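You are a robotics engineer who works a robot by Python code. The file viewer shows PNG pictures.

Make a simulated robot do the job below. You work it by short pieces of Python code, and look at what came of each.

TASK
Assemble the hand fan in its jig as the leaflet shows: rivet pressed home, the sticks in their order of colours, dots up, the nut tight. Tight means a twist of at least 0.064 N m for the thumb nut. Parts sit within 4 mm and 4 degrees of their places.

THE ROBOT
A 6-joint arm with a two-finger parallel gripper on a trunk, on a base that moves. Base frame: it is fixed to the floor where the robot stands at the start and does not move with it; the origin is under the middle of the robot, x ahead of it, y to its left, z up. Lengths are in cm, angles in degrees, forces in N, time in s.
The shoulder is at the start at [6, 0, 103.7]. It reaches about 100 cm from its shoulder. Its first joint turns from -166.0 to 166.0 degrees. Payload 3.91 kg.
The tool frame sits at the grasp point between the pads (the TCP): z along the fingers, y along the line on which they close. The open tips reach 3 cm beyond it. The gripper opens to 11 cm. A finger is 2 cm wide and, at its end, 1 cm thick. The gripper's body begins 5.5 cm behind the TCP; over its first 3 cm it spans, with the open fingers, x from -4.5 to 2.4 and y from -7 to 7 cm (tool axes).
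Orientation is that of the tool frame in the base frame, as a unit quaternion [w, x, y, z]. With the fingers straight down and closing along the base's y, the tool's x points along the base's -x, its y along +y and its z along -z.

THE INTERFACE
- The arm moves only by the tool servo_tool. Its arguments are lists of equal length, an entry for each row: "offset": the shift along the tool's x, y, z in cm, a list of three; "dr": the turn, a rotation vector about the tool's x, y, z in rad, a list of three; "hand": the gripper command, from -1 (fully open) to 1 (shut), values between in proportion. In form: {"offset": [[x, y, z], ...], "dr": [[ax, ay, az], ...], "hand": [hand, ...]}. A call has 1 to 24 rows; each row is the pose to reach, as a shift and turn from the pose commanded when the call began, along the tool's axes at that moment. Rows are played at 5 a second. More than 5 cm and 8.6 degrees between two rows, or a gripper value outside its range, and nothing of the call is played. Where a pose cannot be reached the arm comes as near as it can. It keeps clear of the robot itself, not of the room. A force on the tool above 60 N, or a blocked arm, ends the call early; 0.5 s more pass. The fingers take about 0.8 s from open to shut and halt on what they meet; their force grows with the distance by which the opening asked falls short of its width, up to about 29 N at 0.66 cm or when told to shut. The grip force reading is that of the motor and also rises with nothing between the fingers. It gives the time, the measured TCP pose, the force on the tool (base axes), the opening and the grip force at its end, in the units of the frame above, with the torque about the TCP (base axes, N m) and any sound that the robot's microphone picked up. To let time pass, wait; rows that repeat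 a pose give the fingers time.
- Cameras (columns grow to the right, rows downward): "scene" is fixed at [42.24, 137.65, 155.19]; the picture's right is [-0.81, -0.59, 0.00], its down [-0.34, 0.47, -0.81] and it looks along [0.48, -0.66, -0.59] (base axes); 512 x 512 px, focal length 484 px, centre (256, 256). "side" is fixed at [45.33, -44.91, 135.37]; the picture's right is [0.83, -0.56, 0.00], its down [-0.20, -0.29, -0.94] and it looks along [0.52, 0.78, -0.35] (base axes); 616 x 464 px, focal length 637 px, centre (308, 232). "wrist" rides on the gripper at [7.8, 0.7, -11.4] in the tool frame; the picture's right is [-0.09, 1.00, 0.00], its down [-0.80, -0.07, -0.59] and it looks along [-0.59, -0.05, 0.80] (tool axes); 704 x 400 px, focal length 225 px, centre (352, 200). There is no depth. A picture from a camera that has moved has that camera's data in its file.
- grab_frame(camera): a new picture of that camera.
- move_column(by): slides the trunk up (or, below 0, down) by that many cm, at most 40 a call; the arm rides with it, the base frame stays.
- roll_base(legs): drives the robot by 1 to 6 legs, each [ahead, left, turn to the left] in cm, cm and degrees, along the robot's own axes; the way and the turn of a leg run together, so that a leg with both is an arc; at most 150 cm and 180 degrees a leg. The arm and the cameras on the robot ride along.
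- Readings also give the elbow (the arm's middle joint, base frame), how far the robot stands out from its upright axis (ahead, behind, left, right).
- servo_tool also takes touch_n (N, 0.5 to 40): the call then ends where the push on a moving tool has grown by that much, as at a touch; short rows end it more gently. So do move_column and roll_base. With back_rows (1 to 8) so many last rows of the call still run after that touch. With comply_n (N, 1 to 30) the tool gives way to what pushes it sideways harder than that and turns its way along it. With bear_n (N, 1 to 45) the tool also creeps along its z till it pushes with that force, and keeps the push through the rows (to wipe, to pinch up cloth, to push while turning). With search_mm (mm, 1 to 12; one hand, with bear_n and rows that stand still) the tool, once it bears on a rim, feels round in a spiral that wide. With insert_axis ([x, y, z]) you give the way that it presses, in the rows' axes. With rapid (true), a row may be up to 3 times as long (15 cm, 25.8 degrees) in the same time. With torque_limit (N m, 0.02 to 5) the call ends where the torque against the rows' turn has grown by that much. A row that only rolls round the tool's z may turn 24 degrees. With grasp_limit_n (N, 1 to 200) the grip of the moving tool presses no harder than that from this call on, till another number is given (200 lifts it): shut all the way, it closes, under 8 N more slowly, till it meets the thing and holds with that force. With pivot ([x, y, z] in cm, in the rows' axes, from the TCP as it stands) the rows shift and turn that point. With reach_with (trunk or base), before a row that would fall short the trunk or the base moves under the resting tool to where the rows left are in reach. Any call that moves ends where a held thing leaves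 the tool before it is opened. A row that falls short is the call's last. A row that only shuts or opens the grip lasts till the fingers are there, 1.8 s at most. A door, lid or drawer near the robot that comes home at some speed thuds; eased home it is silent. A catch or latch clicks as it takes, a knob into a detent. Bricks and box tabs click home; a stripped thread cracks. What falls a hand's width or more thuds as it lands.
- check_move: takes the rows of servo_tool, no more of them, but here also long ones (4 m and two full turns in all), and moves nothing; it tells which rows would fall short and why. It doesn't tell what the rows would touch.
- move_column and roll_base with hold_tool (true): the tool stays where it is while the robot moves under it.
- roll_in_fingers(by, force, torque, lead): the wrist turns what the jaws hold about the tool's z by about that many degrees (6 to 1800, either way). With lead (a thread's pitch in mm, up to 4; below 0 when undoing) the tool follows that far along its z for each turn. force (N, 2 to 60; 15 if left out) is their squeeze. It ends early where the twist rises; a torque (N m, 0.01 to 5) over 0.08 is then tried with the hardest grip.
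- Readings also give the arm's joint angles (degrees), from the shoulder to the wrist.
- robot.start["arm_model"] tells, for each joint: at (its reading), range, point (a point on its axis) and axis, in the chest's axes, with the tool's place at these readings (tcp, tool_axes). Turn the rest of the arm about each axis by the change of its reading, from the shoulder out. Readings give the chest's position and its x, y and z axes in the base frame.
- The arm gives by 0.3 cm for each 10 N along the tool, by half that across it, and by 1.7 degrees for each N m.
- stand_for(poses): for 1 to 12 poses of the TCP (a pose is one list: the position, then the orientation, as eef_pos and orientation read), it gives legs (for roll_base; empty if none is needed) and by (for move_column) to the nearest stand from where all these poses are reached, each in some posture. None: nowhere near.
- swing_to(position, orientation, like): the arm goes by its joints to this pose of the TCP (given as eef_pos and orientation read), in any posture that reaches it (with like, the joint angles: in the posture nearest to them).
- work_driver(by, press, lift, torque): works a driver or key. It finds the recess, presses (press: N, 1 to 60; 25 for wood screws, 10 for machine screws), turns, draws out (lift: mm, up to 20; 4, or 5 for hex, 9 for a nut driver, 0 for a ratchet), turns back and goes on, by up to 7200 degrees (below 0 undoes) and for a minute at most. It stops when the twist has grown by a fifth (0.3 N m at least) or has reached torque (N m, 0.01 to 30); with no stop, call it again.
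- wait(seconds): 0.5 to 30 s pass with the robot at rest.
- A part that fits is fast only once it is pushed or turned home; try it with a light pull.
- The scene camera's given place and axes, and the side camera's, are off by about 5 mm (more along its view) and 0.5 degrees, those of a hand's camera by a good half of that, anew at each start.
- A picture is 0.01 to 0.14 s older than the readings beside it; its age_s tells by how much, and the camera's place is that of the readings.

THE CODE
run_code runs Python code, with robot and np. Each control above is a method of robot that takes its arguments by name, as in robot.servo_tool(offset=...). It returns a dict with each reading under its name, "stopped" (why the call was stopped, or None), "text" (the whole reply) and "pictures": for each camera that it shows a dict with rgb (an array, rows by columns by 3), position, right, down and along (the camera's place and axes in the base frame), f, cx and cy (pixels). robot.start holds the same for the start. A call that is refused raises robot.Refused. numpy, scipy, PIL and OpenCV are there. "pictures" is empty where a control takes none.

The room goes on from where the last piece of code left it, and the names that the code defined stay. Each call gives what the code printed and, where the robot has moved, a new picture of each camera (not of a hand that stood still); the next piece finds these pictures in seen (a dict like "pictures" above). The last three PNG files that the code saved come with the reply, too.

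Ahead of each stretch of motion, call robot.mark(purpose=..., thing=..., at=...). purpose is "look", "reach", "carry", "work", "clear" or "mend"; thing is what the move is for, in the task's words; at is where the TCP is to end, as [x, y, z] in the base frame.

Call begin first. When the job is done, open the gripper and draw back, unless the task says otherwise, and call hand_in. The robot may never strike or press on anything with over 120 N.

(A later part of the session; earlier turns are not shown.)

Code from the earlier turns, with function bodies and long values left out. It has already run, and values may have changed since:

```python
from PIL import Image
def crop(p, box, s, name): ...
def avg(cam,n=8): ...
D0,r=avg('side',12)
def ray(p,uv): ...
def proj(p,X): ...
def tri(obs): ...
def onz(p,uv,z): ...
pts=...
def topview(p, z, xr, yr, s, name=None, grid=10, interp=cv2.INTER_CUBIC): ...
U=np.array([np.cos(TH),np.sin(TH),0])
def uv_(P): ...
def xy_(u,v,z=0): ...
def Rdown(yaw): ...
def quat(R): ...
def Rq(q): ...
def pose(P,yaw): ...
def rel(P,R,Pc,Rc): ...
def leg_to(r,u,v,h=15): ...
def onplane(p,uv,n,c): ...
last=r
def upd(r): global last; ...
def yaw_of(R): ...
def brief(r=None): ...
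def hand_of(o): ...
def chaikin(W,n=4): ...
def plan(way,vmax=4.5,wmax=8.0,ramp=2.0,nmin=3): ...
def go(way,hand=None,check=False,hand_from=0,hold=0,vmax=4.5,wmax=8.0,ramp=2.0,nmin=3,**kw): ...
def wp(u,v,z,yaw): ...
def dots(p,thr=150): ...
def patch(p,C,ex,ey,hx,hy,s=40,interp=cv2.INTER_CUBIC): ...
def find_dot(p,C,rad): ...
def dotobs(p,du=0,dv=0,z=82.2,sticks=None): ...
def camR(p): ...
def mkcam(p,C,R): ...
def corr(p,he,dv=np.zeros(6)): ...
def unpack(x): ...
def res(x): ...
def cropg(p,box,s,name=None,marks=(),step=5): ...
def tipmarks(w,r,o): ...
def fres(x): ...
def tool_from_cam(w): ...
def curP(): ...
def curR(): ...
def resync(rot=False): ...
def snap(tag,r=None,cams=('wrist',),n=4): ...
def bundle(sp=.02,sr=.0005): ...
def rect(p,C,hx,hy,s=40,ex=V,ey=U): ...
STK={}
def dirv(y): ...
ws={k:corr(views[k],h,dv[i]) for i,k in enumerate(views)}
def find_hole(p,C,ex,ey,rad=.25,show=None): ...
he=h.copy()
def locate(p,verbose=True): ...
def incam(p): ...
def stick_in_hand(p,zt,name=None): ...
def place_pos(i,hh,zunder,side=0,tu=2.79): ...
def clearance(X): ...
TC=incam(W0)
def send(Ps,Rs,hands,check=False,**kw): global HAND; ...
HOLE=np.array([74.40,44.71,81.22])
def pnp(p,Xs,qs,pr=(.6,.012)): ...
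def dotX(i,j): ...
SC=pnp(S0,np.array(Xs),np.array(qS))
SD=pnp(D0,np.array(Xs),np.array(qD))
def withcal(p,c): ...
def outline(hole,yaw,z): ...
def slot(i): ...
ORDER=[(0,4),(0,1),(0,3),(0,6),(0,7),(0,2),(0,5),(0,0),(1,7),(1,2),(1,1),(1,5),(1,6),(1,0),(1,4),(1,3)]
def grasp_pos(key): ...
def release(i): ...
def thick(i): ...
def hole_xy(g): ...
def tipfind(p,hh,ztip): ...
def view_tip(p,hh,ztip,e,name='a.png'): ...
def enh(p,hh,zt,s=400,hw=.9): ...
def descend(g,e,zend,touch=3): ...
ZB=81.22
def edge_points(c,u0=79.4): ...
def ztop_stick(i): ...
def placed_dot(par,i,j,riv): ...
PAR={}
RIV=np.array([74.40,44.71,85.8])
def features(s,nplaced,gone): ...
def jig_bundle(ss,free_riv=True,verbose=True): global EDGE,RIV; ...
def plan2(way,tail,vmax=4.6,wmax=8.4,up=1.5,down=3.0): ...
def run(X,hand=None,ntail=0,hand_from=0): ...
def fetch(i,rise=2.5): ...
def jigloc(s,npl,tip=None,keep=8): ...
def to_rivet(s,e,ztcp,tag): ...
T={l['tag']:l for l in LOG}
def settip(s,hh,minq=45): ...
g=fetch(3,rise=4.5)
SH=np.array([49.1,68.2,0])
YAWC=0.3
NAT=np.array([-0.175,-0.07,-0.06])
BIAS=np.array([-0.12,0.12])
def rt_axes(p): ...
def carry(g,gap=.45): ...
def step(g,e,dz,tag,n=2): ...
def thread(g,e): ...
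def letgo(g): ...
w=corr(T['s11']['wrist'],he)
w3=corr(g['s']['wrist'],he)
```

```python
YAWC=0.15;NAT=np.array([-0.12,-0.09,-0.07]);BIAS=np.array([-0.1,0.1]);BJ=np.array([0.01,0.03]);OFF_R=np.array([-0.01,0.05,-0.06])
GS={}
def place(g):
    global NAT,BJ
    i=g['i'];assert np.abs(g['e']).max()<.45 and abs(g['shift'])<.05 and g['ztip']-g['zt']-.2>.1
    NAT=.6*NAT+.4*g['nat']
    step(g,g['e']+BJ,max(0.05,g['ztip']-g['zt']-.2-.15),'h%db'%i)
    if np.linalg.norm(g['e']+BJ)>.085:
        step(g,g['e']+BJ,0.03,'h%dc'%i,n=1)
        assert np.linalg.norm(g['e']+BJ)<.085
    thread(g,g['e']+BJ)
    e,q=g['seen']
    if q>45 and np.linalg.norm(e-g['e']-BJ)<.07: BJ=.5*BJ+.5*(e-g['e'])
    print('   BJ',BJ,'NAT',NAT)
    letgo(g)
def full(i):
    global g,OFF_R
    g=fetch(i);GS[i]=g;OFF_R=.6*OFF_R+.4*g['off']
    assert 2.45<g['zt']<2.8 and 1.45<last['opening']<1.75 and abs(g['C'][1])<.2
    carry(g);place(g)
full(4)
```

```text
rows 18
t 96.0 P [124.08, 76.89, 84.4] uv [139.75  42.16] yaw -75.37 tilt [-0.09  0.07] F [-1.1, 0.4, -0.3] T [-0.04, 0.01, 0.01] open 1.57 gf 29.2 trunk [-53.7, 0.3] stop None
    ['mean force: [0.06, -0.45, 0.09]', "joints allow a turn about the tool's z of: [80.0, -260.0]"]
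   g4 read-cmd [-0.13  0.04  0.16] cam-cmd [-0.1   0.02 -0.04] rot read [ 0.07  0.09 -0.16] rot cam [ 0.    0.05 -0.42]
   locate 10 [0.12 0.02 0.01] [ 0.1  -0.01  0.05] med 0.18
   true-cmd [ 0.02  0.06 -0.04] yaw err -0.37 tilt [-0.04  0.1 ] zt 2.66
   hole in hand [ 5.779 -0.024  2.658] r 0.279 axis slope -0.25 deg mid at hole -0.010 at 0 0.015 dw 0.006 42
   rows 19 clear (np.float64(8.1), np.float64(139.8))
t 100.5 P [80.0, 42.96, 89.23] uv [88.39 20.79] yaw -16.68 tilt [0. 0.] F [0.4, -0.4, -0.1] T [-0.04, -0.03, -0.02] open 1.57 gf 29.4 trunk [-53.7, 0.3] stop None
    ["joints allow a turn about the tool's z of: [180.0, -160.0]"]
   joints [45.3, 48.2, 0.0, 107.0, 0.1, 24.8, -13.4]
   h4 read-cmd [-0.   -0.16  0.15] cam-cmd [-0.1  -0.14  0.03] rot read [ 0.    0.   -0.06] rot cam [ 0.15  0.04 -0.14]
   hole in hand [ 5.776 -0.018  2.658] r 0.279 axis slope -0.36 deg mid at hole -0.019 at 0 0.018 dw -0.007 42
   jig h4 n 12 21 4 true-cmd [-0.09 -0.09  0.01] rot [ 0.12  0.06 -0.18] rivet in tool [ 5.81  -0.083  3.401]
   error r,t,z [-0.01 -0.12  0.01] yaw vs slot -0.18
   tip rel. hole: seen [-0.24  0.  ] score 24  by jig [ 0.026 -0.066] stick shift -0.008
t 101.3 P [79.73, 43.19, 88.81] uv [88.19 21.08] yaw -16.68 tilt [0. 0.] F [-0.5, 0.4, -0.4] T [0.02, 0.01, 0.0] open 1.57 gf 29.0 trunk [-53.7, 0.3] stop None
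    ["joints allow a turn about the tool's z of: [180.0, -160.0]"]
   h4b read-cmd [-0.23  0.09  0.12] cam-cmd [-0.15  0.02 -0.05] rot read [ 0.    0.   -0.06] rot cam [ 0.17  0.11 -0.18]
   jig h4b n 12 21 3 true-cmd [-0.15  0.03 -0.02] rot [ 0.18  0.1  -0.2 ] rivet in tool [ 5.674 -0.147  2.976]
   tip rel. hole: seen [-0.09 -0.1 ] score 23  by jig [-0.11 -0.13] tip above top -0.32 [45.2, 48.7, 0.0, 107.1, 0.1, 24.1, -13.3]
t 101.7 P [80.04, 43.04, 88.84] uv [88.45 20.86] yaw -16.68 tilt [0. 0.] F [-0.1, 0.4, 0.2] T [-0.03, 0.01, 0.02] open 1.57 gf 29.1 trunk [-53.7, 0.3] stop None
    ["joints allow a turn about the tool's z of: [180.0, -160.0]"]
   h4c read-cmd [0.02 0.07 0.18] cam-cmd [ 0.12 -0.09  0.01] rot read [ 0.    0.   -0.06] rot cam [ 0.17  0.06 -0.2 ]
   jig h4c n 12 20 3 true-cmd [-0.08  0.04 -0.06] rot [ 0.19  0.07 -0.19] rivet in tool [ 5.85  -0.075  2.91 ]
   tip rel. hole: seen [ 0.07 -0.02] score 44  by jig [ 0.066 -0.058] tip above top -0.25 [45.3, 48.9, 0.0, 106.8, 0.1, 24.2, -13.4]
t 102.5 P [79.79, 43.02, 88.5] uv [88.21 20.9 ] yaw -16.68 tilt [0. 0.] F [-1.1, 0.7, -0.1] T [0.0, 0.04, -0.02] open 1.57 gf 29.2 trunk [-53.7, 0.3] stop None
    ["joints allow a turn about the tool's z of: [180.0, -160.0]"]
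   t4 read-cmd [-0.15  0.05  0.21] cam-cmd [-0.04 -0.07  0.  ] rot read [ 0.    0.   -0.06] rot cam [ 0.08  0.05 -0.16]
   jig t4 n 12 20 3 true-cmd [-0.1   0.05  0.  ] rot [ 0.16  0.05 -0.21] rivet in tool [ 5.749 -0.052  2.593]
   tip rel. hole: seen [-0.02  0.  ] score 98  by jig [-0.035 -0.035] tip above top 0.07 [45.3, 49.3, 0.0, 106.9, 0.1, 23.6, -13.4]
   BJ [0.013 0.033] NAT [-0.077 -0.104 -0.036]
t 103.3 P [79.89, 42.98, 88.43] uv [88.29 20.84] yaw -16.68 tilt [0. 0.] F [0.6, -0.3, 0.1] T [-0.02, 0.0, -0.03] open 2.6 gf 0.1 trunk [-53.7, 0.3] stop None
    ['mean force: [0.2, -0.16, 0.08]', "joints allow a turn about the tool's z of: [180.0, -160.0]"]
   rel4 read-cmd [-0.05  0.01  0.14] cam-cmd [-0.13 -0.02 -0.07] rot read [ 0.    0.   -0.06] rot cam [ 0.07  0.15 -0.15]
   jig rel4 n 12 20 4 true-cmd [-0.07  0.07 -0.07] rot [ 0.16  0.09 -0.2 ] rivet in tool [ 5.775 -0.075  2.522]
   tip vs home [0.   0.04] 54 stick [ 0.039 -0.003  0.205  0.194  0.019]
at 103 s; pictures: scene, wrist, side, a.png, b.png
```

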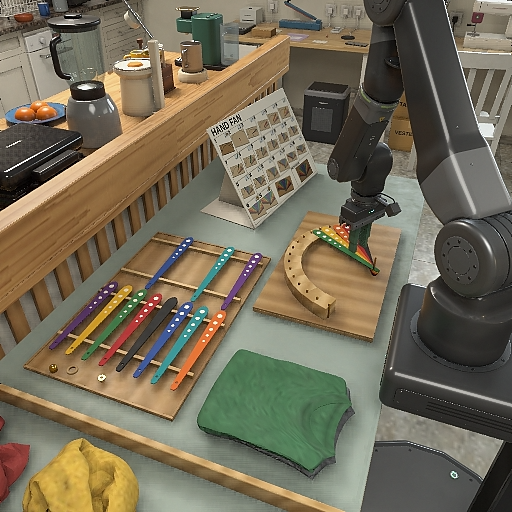

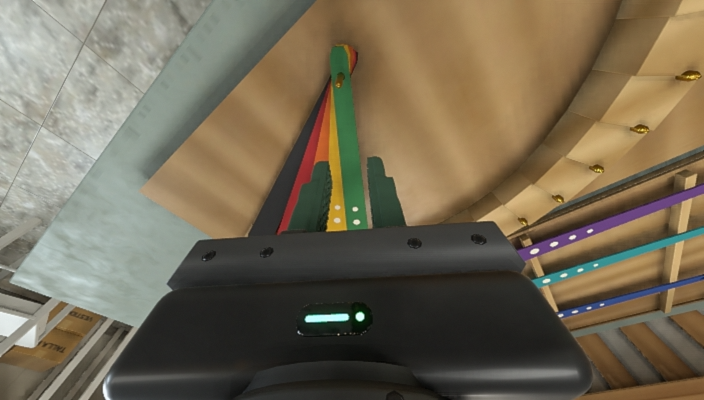

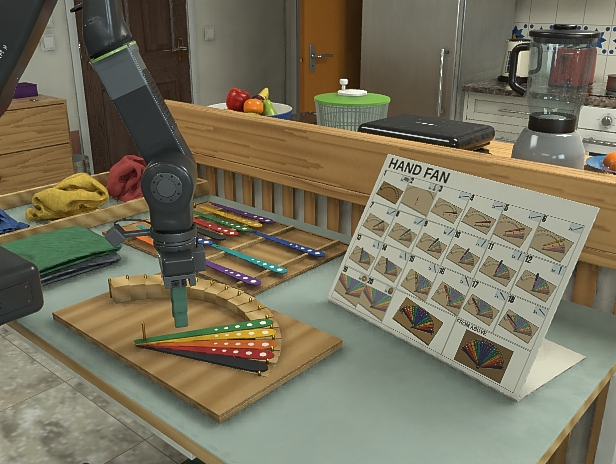

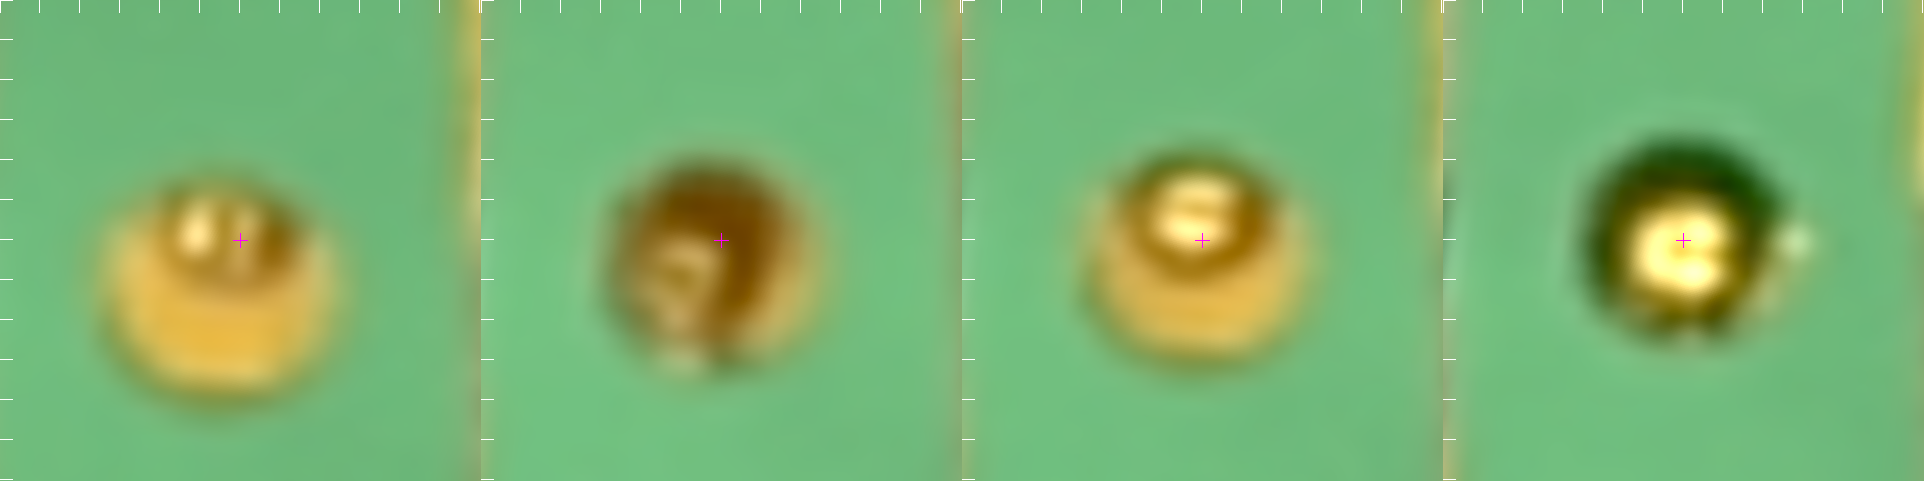

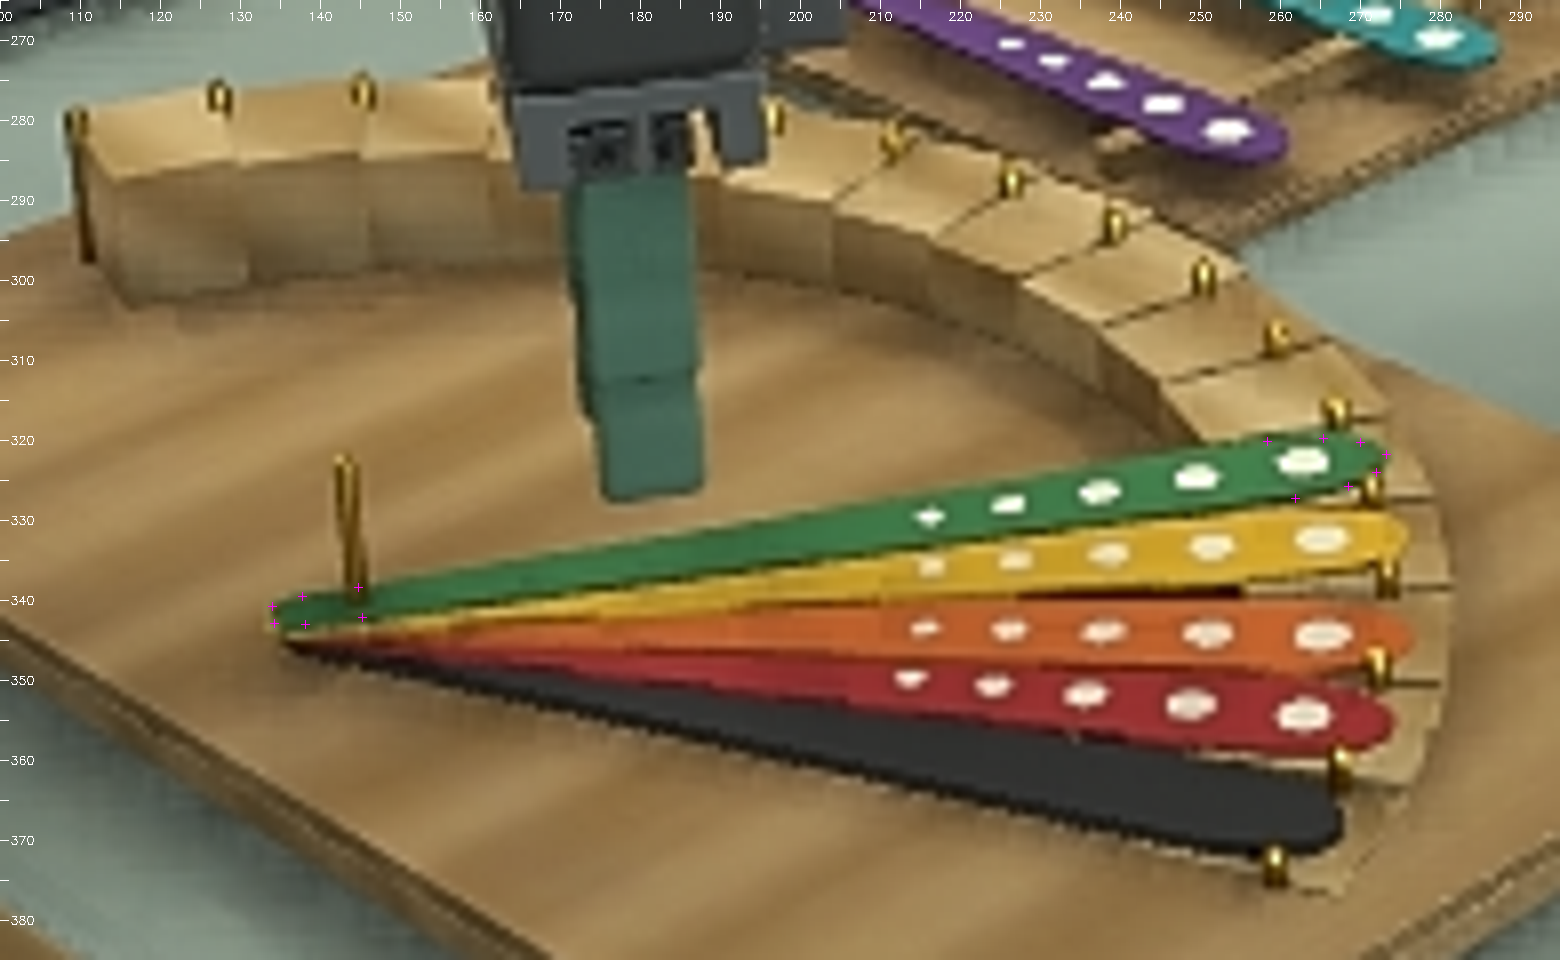

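```python
c4={k:tri([(SC,np.array(pts[k][0])),(SD,np.array(pts[k][1]))])[0] for k in ('leafTL','leafTR','leafBL','leafBR')}
ex=c4['leafTR']-c4['leafTL'];Wd=np.linalg.norm(ex);ex/=Wd;ey=c4['leafBL']-c4['leafTL'];ey-=ex*(ey@ex);Hh=np.linalg.norm(ey);ey/=Hh
def leaf(p,fx,fy,hx,hy,s): return np.clip(patch(p,c4['leafTL']+ex*Wd*fx+ey*Hh*fy,ex,ey,hx,hy,s)[0]*1.3,0,255).astype(np.uint8)
a_=leaf(corr(T['s16']['wrist'],he),.1,.87,5,3.6,75);b_=leaf(corr(T['s13']['wrist'],he),.1,.87,5,3.6,75)
c_=leaf(ws['s1'],.815,.88,5,3.6,75);d_=leaf(withcal(D0,SD),.815,.88,5,3.6,75)
Image.fromarray(np.vstack([np.hstack([a_,b_]),np.hstack([c_,d_])])).save('a.png')
Image.fromarray(leaf(ws['s1'],.5,.5,21,15,38)).save('b.png')
```

```text
at 103 s; pictures: a.png, b.png
```

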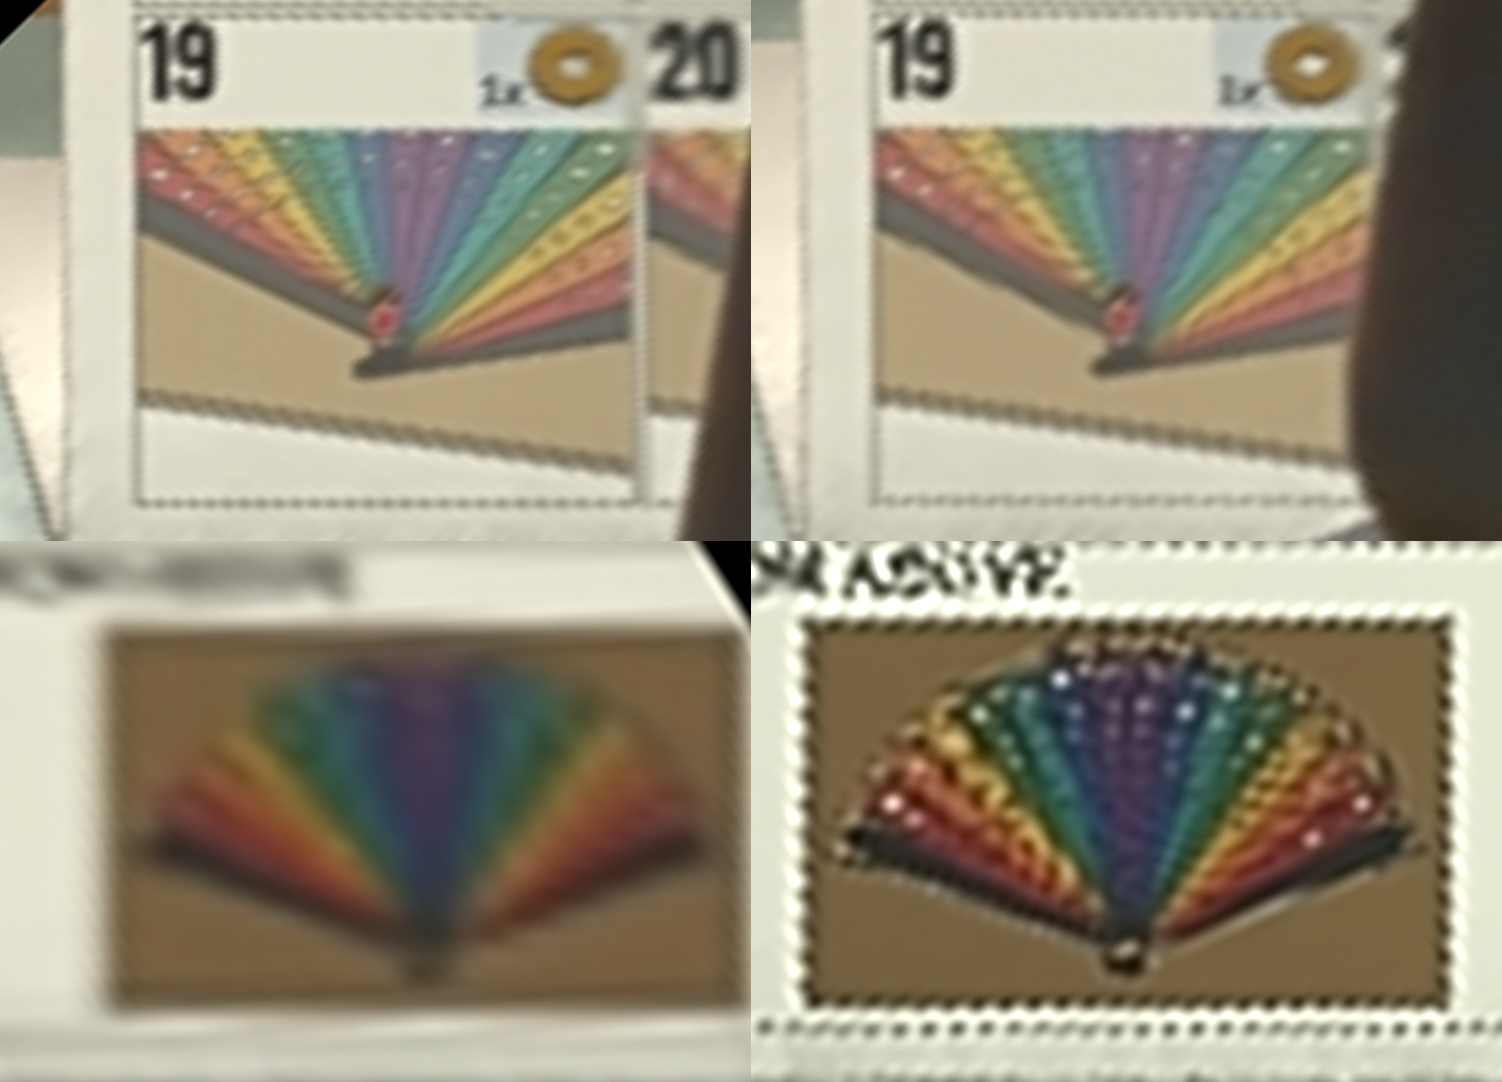

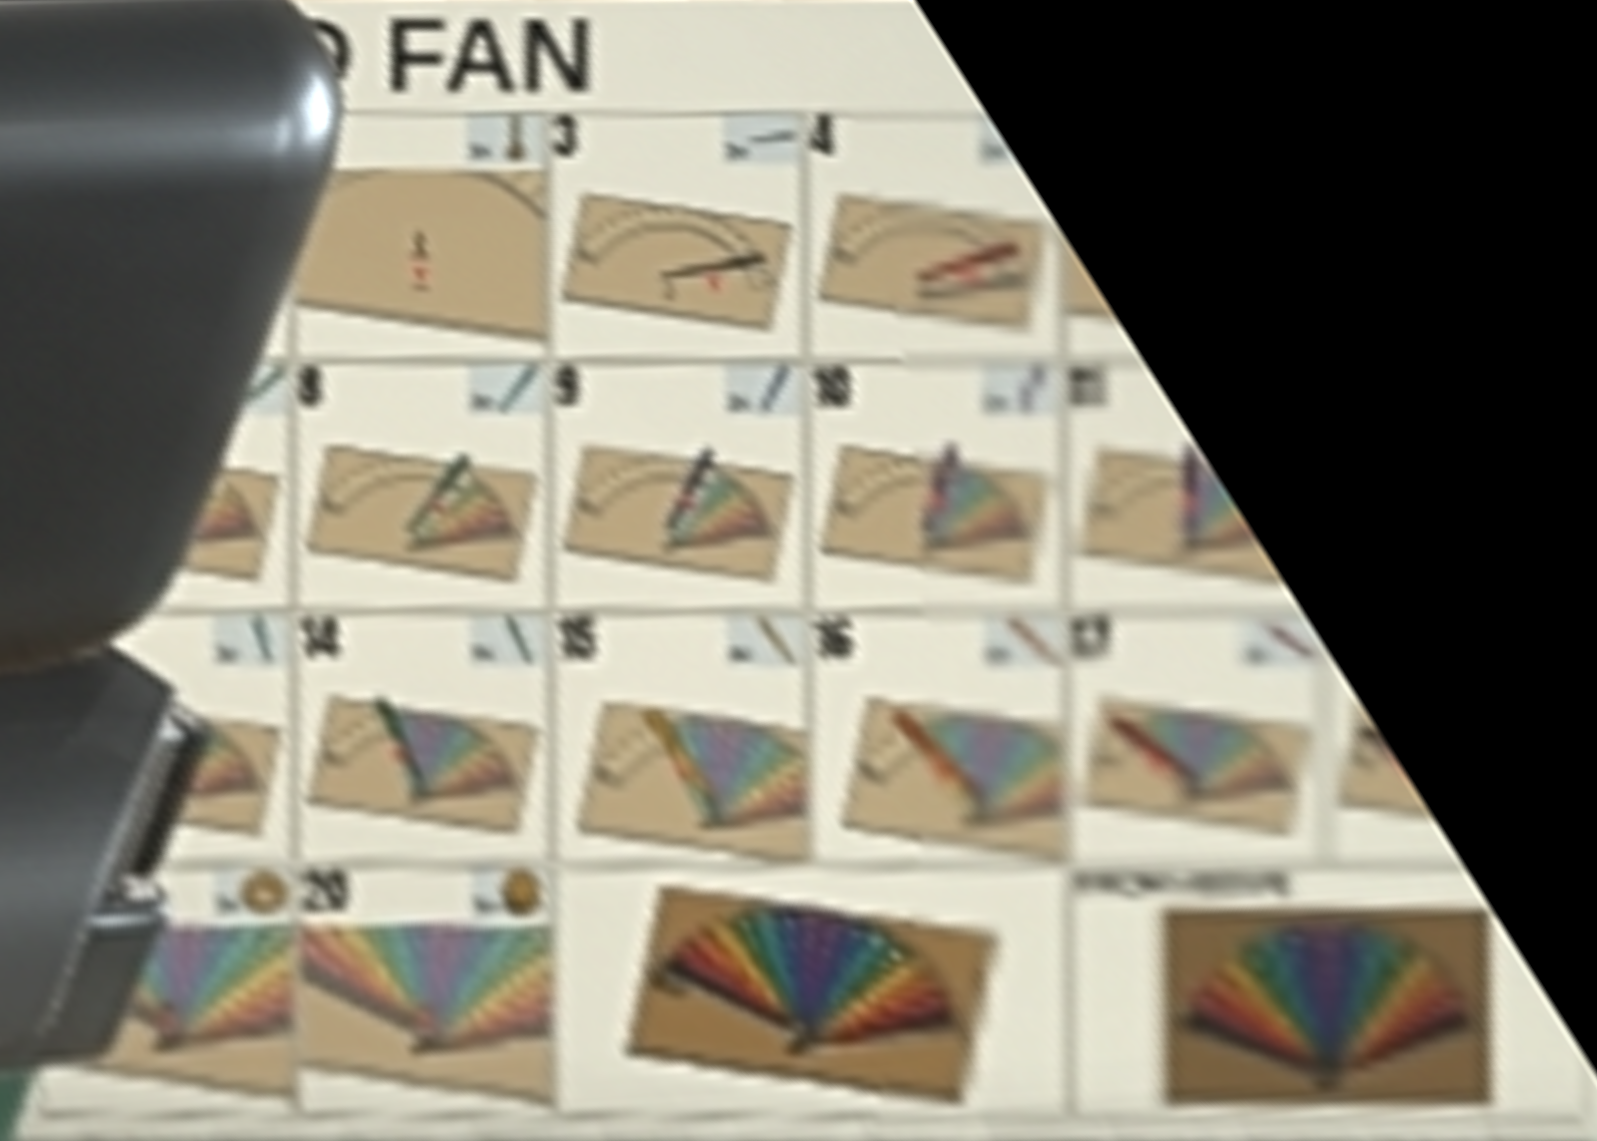

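```python
def ztop_stick(i): return ZB+.48+.2*i+(.1 if i==15 else 0)
for i in PAR: PAR[i][3]-=.15
STEADY=np.array([-0.11,0.04,0]);BIAS=np.array([-0.08,0.0])
def aim(g,wt):
    """correction in the tool's x,y that allows for the error the arm settles to"""
    s=g['last'];o=s['true'][0]-curP();return g['e']+BJ+wt*(curR().T@((o-STEADY)*[1,1,0]))[:2]
def place(g):
    global NAT,BJ,STEADY
    i=g['i'];assert np.abs(g['e']).max()<.45 and abs(g['shift'])<.05 and g['ztip']-g['zt']-.2>.1
    NAT=.6*NAT+.4*g['nat']
    step(g,aim(g,.65),max(0.05,g['ztip']-g['zt']-.2-.15),'h%db'%i)
    if np.linalg.norm(g['e']+BJ)>.11:
        step(g,aim(g,.4),0.03,'h%dc'%i,n=1)
        assert np.linalg.norm(g['e']+BJ)<.1
    thread(g,aim(g,.3))
    e,q=g['seen']
    if q>45 and np.linalg.norm(e-g['e']-BJ)<.07: BJ=.5*BJ+.5*(e-g['e'])
    STEADY=.5*STEADY+.5*(g['last']['true'][0]-curP())*[1,1,0]
    print('   BJ',BJ,'NAT',NAT,'STEADY',STEADY)
    letgo(g)
full(5)
```

```text
rows 14
t 107.8 P [104.52, 71.83, 84.45] uv [119.55  42.33] yaw -75.05 tilt [ 0.11 -0.23] F [0.0, 0.2, 0.1] T [-0.02, -0.01, 0.02] open 1.58 gf 29.0 trunk [-53.7, 0.3] stop None
    ['mean force: [0.37, -0.4, 0.17]', "joints allow a turn about the tool's z of: [80.0, -250.0]"]
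   g5 read-cmd [-0.32  0.07  0.22] cam-cmd [-0.18  0.15  0.15] rot read [-0.23 -0.11  0.15] rot cam [-0.02 -0.12  0.08]
   locate 4 [ 0.07 -0.1  -0.07] [-0.05  0.09  0.05] med 0.43
   true-cmd [-0.13  0.04  0.09] yaw err 0.13 tilt [ 0.03 -0.07] zt 2.78
   hole in hand [ 5.745 -0.062  2.78 ] r 0.279 axis slope -0.68 deg mid at hole -0.060 at 0 0.008 dw 0.030 42
   rows 15 clear (np.float64(5.6), np.float64(119.8))
t 111.6 P [79.96, 43.97, 89.22] uv [88.62 21.78] yaw -8.02 tilt [0. 0.] F [1.8, 0.2, 0.6] T [0.0, -0.03, 0.02] open 1.57 gf 28.7 trunk [-53.7, 0.3] stop None
    ["joints allow a turn about the tool's z of: [190.0, -150.0]"]
   joints [44.2, 47.9, 0.0, 107.9, 0.3, 24.1, -21.0]
   h5 read-cmd [-0.13  0.    0.05] cam-cmd [-0.24 -0.01 -0.02] rot read [ 0.    0.   -0.02] rot cam [ 0.18  0.   -0.24]
   hole in hand [ 5.742 -0.057  2.78 ] r 0.267 axis slope 0.17 deg mid at hole -0.043 at 0 -0.060 dw 0.026 42
   jig h5 n 15 19 8 true-cmd [-0.19 -0.05 -0.06] rot [ 0.17  0.04 -0.25] rivet in tool [ 5.614 -0.096  3.413]
   error r,t,z [-0.12 -0.16 -0.06] yaw vs slot -0.64
   tip rel. hole: seen [-0.12 -0.09] score 37  by jig [-0.137 -0.035] stick shift 0.017
t 112.4 P [79.93, 43.89, 88.99] uv [88.57 21.71] yaw -8.02 tilt [0. 0.] F [-0.7, 0.4, 0.1] T [-0.02, 0.03, -0.03] open 1.57 gf 28.9 trunk [-53.7, 0.3] stop None
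    ["joints allow a turn about the tool's z of: [190.0, -150.0]"]
   h5b read-cmd [-0.23 -0.    0.1 ] cam-cmd [-0.19 -0.02 -0.02] rot read [ 0.    0.   -0.02] rot cam [ 0.17  0.09 -0.24]
   jig h5b n 13 19 7 true-cmd [-0.16  0.   -0.09] rot [ 0.18  0.09 -0.25] rivet in tool [ 5.716 -0.083  3.107]
   tip rel. hole: seen [-0.06 -0.02] score 44  by jig [-0.034 -0.023] tip above top -0.33 [44.1, 48.4, 0.0, 107.7, 0.3, 23.9, -21.0]
t 113.1 P [80.15, 43.81, 88.63] uv [88.76 21.57] yaw -8.02 tilt [ 0.11 -0.01] F [-0.7, 0.5, 0.1] T [0.0, -0.02, 0.01] open 1.57 gf 28.9 trunk [-53.7, 0.3] stop None
    ["joints allow a turn about the tool's z of: [190.0, -150.0]"]
   t5 read-cmd [-0.01 -0.08  0.19] cam-cmd [-0.14 -0.04 -0.09] rot read [-0.01 -0.11 -0.02] rot cam [ 0.16  0.02 -0.27]
   jig t5 n 13 20 7 true-cmd [-0.13 -0.01  0.01] rot [ 0.16  0.04 -0.25] rivet in tool [ 5.762 -0.073  2.752]
   tip rel. hole: seen [0.   0.02] score 85  by jig [ 0.011 -0.012] tip above top 0.03 [44.1, 49.0, 0.0, 107.6, 0.3, 23.3, -20.9]
   BJ [0.001 0.032] NAT [-0.094 -0.125 -0.045] STEADY [-0.118  0.016  0.   ]
t 113.9 P [80.09, 43.87, 88.6] uv [88.72 21.65] yaw -8.02 tilt [0.01 0.11] F [0.1, 0.1, -0.4] T [-0.01, 0.02, -0.01] open 2.59 gf 0.0 trunk [-53.7, 0.3] stop None
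    ['mean force: [0.23, -0.03, -0.22]', "joints allow a turn about the tool's z of: [190.0, -150.0]"]
   rel5 read-cmd [-0.07 -0.02  0.16] cam-cmd [-0.13 -0.02 -0.14] rot read [ 0.11 -0.01 -0.02] rot cam [ 0.2   0.07 -0.27]
   jig rel5 n 13 19 8 true-cmd [-0.11  0.02 -0.09] rot [ 0.2   0.06 -0.26] rivet in tool [ 5.776 -0.108  2.658]
   tip vs home [0.   0.02] 79 stick [ 0.033 -0.001  0.046  0.076  0.013]
at 114 s; pictures: scene, wrist, side, a.png, b.png
```

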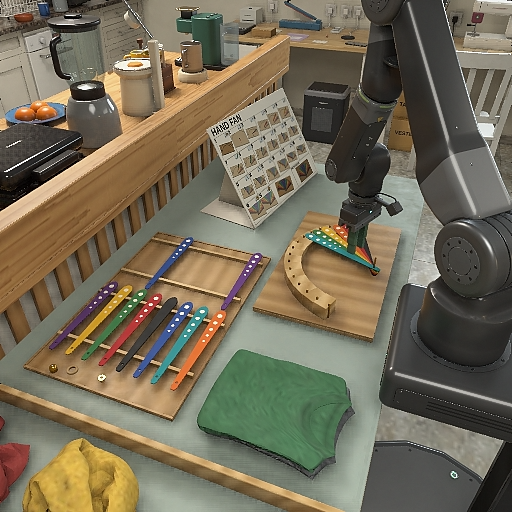

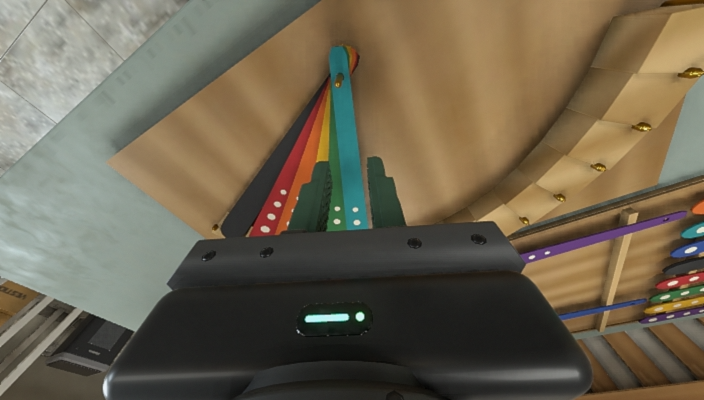

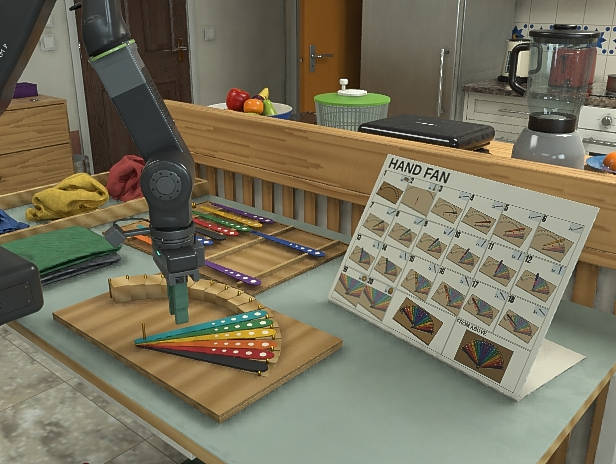

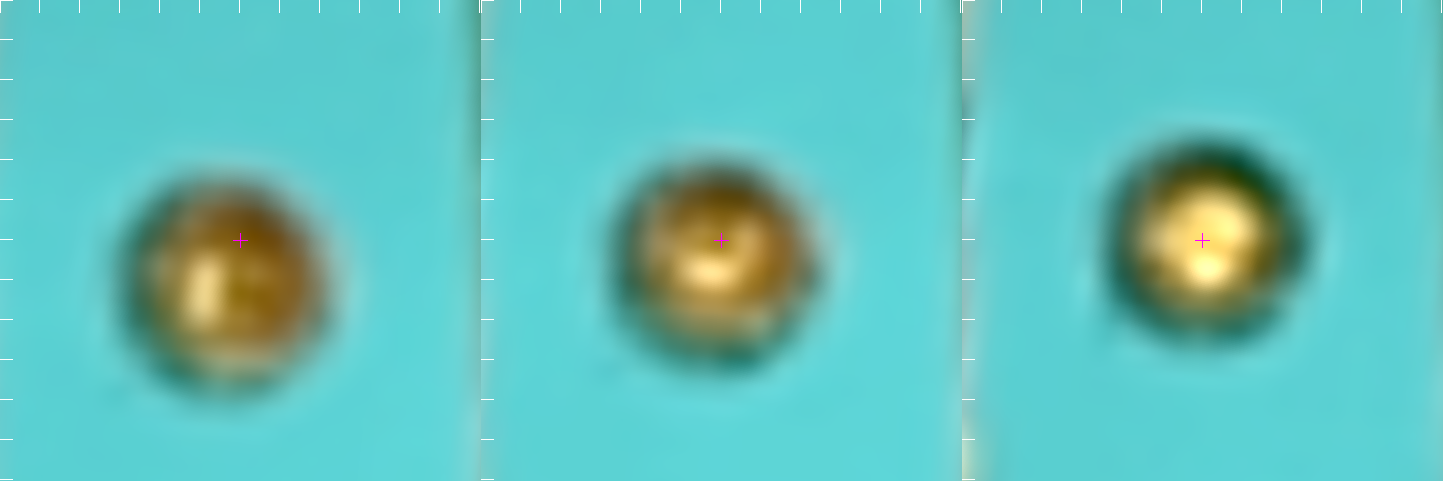

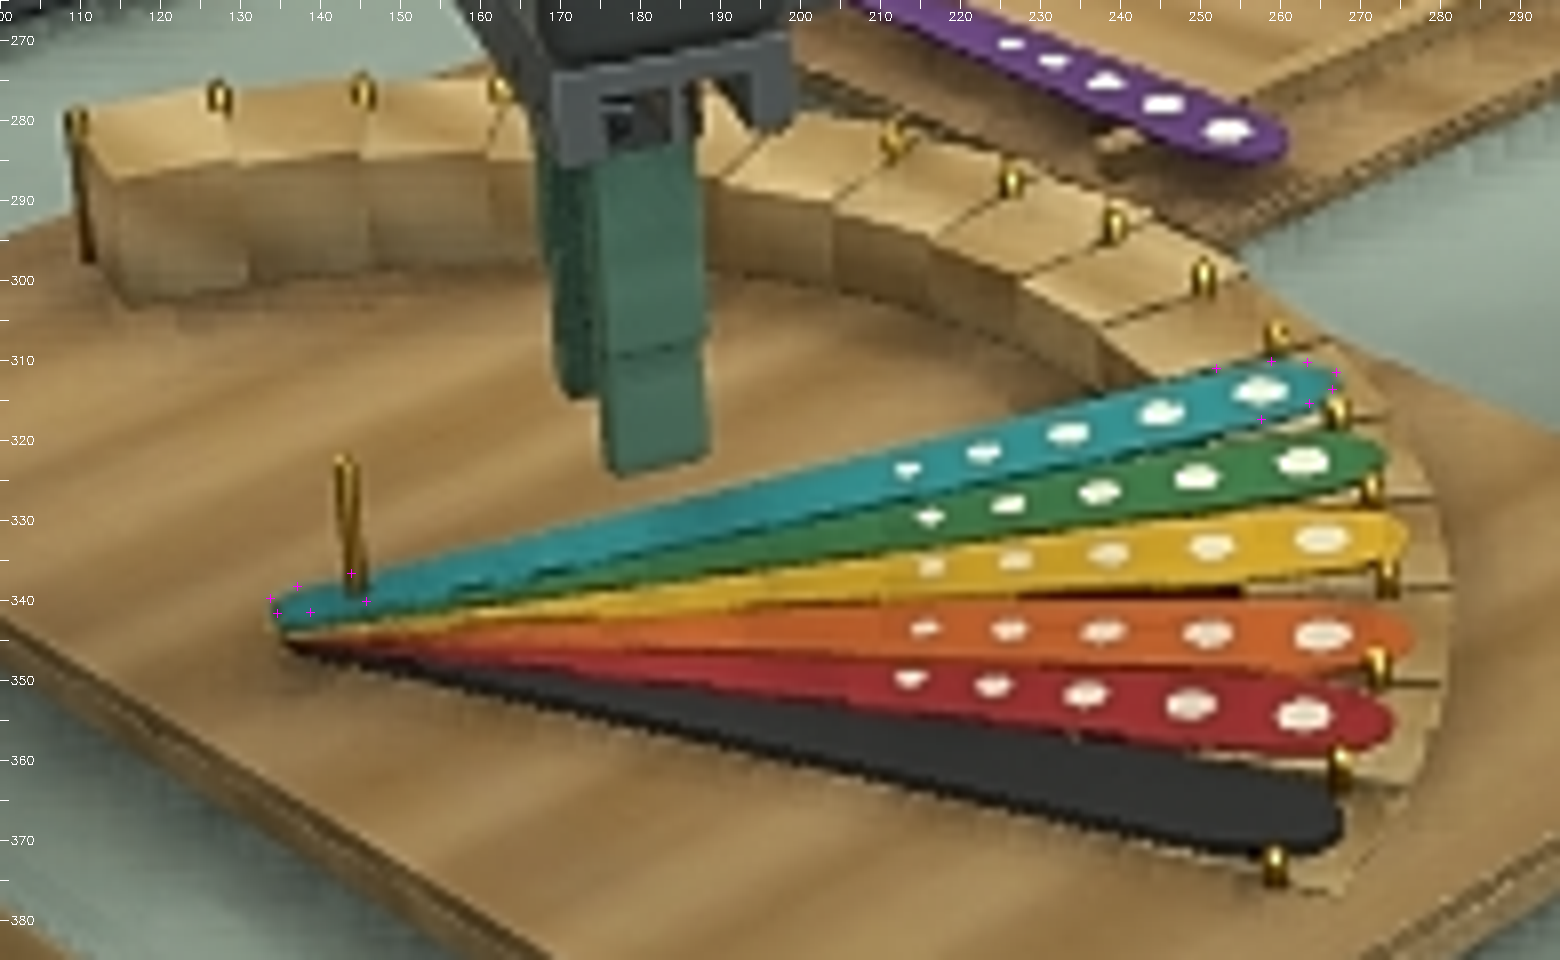

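```python
DEPTH=0.45
def full(i):
    global g,OFF_R
    g=fetch(i);GS[i]=g;OFF_R=.65*OFF_R+.35*g['off']
    assert 2.3<g['zt']<2.8 and 1.45<last['opening']<1.75 and abs(g['C'][1])<.2
    carry(g);place(g)
full(6)
```

```text
rows 16
t 119.0 P [116.54, 74.83, 84.03] uv [131.94  42.12] yaw -75.14 tilt [ 0.11 -0.23] F [0.1, 0.1, 0.3] T [-0.01, 0.02, 0.03] open 1.59 gf 29.0 trunk [-53.7, 0.3] stop None
    ['mean force: [-0.22, 0.02, -0.1]', "joints allow a turn about the tool's z of: [80.0, -250.0]"]
   g6 read-cmd [ 0.02  0.01 -0.05] cam-cmd [0.08 0.   0.05] rot read [-0.23 -0.11  0.11] rot cam [-0.14 -0.16 -0.24]
   locate 3 [ 0.05 -0.02 -0.02] [ 0.02 -0.02  0.05] med 0.35
   true-cmd [ 0.14 -0.01  0.03] yaw err -0.19 tilt [ 0.18 -0.12] zt 2.58
   hole in hand [5.893 0.041 2.577] r 0.279 axis slope 0.33 deg mid at hole 0.047 at 0 0.012 dw 0.032 42
   rows 17 clear (np.float64(9.3), np.float64(131.8))
t 123.3 P [80.15, 44.8, 89.16] uv [89.01 22.53] yaw 1.83 tilt [0.11 0.23] F [-0.8, -0.3, -0.7] T [-0.03, 0.01, 0.01] open 1.59 gf 29.2 trunk [-53.7, 0.3] stop None
    ["joints allow a turn about the tool's z of: [200.0, -140.0]"]
   joints [42.9, 48.0, 0.0, 108.5, 0.4, 23.5, -29.8]
   h6 read-cmd [-0.16 -0.07  0.18] cam-cmd [-0.08 -0.13  0.09] rot read [ 0.23 -0.11 -0.08] rot cam [ 0.2   0.   -0.18]
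   hole in hand [5.88  0.051 2.577] r 0.275 axis slope 0.18 deg mid at hole 0.034 at 0 0.016 dw 0.022 42
   jig h6 n 30 17 9 true-cmd [-0.21 -0.1  -0.05] rot [ 0.19  0.05 -0.18] rivet in tool [5.769 0.032 3.223]
   error r,t,z [-0.11 -0.2  -0.05] yaw vs slot 0.36
   tip rel. hole: seen [-0.13  0.  ] score 35  by jig [-0.129 -0.012] stick shift -0.012
t 124.0 P [80.25, 44.85, 88.65] uv [89.12 22.55] yaw 1.83 tilt [0.11 0.23] F [-0.1, 1.2, 0.7] T [-0.01, 0.0, -0.01] open 1.59 gf 28.9 trunk [-53.7, 0.3] stop None
    ["joints allow a turn about the tool's z of: [200.0, -140.0]"]
   h6b read-cmd [-0.12  0.03 -0.03] cam-cmd [-0.05 -0.02 -0.13] rot read [ 0.23 -0.11 -0.08] rot cam [ 0.13  0.08 -0.2 ]
   jig h6b n 30 18 10 true-cmd [-0.16  0.01 -0.  ] rot [ 0.18  0.05 -0.16] rivet in tool [ 5.892 -0.022  2.976]
   tip rel. hole: seen [ 0.02 -0.15] score 38  by jig [-0.006 -0.066] tip above top -0.40 [42.8, 48.5, 0.0, 108.3, 0.4, 23.1, -29.7]
t 124.7 P [80.24, 44.85, 88.2] uv [89.11 22.55] yaw 1.83 tilt [-0.    0.23] F [0.6, 0.2, -0.3] T [-0.01, 0.0, -0.01] open 1.59 gf 29.4 trunk [-53.7, 0.3] stop None
    ["joints allow a turn about the tool's z of: [200.0, -140.0]"]
   t6 read-cmd [-0.13  0.06  0.04] cam-cmd [-0.11  0.12 -0.04] rot read [ 0.23  0.   -0.08] rot cam [ 0.19  0.07 -0.11]
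   jig t6 n 32 17 10 true-cmd [-0.11  0.07 -0.04] rot [ 0.2   0.06 -0.18] rivet in tool [ 5.938 -0.043  2.426]
   tip rel. hole: seen [ 0.04 -0.08] score 88  by jig [ 0.04  -0.087] tip above top 0.15 [42.7, 49.3, 0.0, 108.2, 0.4, 22.5, -29.6]
   BJ [0.   0.02] NAT [-0.102 -0.157 -0.048] STEADY [-0.113  0.042  0.   ]
t 125.5 P [80.27, 44.85, 88.24] uv [89.14 22.55] yaw 1.83 tilt [-0.    0.23] F [-0.7, 0.3, -0.7] T [0.03, 0.02, -0.03] open 2.57 gf 0.0 trunk [-53.7, 0.3] stop None
    ['mean force: [-0.4, 0.22, -0.09]', "joints allow a turn about the tool's z of: [200.0, -140.0]"]
   rel6 read-cmd [-0.1   0.06  0.08] cam-cmd [-0.08  0.12  0.01] rot read [ 0.23  0.   -0.08] rot cam [ 0.22  0.09 -0.12]
   jig rel6 n 32 17 13 true-cmd [-0.06  0.07 -0.02] rot [ 0.22  0.09 -0.15] rivet in tool [ 5.986 -0.045  2.449]
   tip vs home [0.   0.01] 65 stick [0.01  0.004 0.401 0.032 0.011]
at 126 s; pictures: scene, wrist, side, a.png, b.png
```

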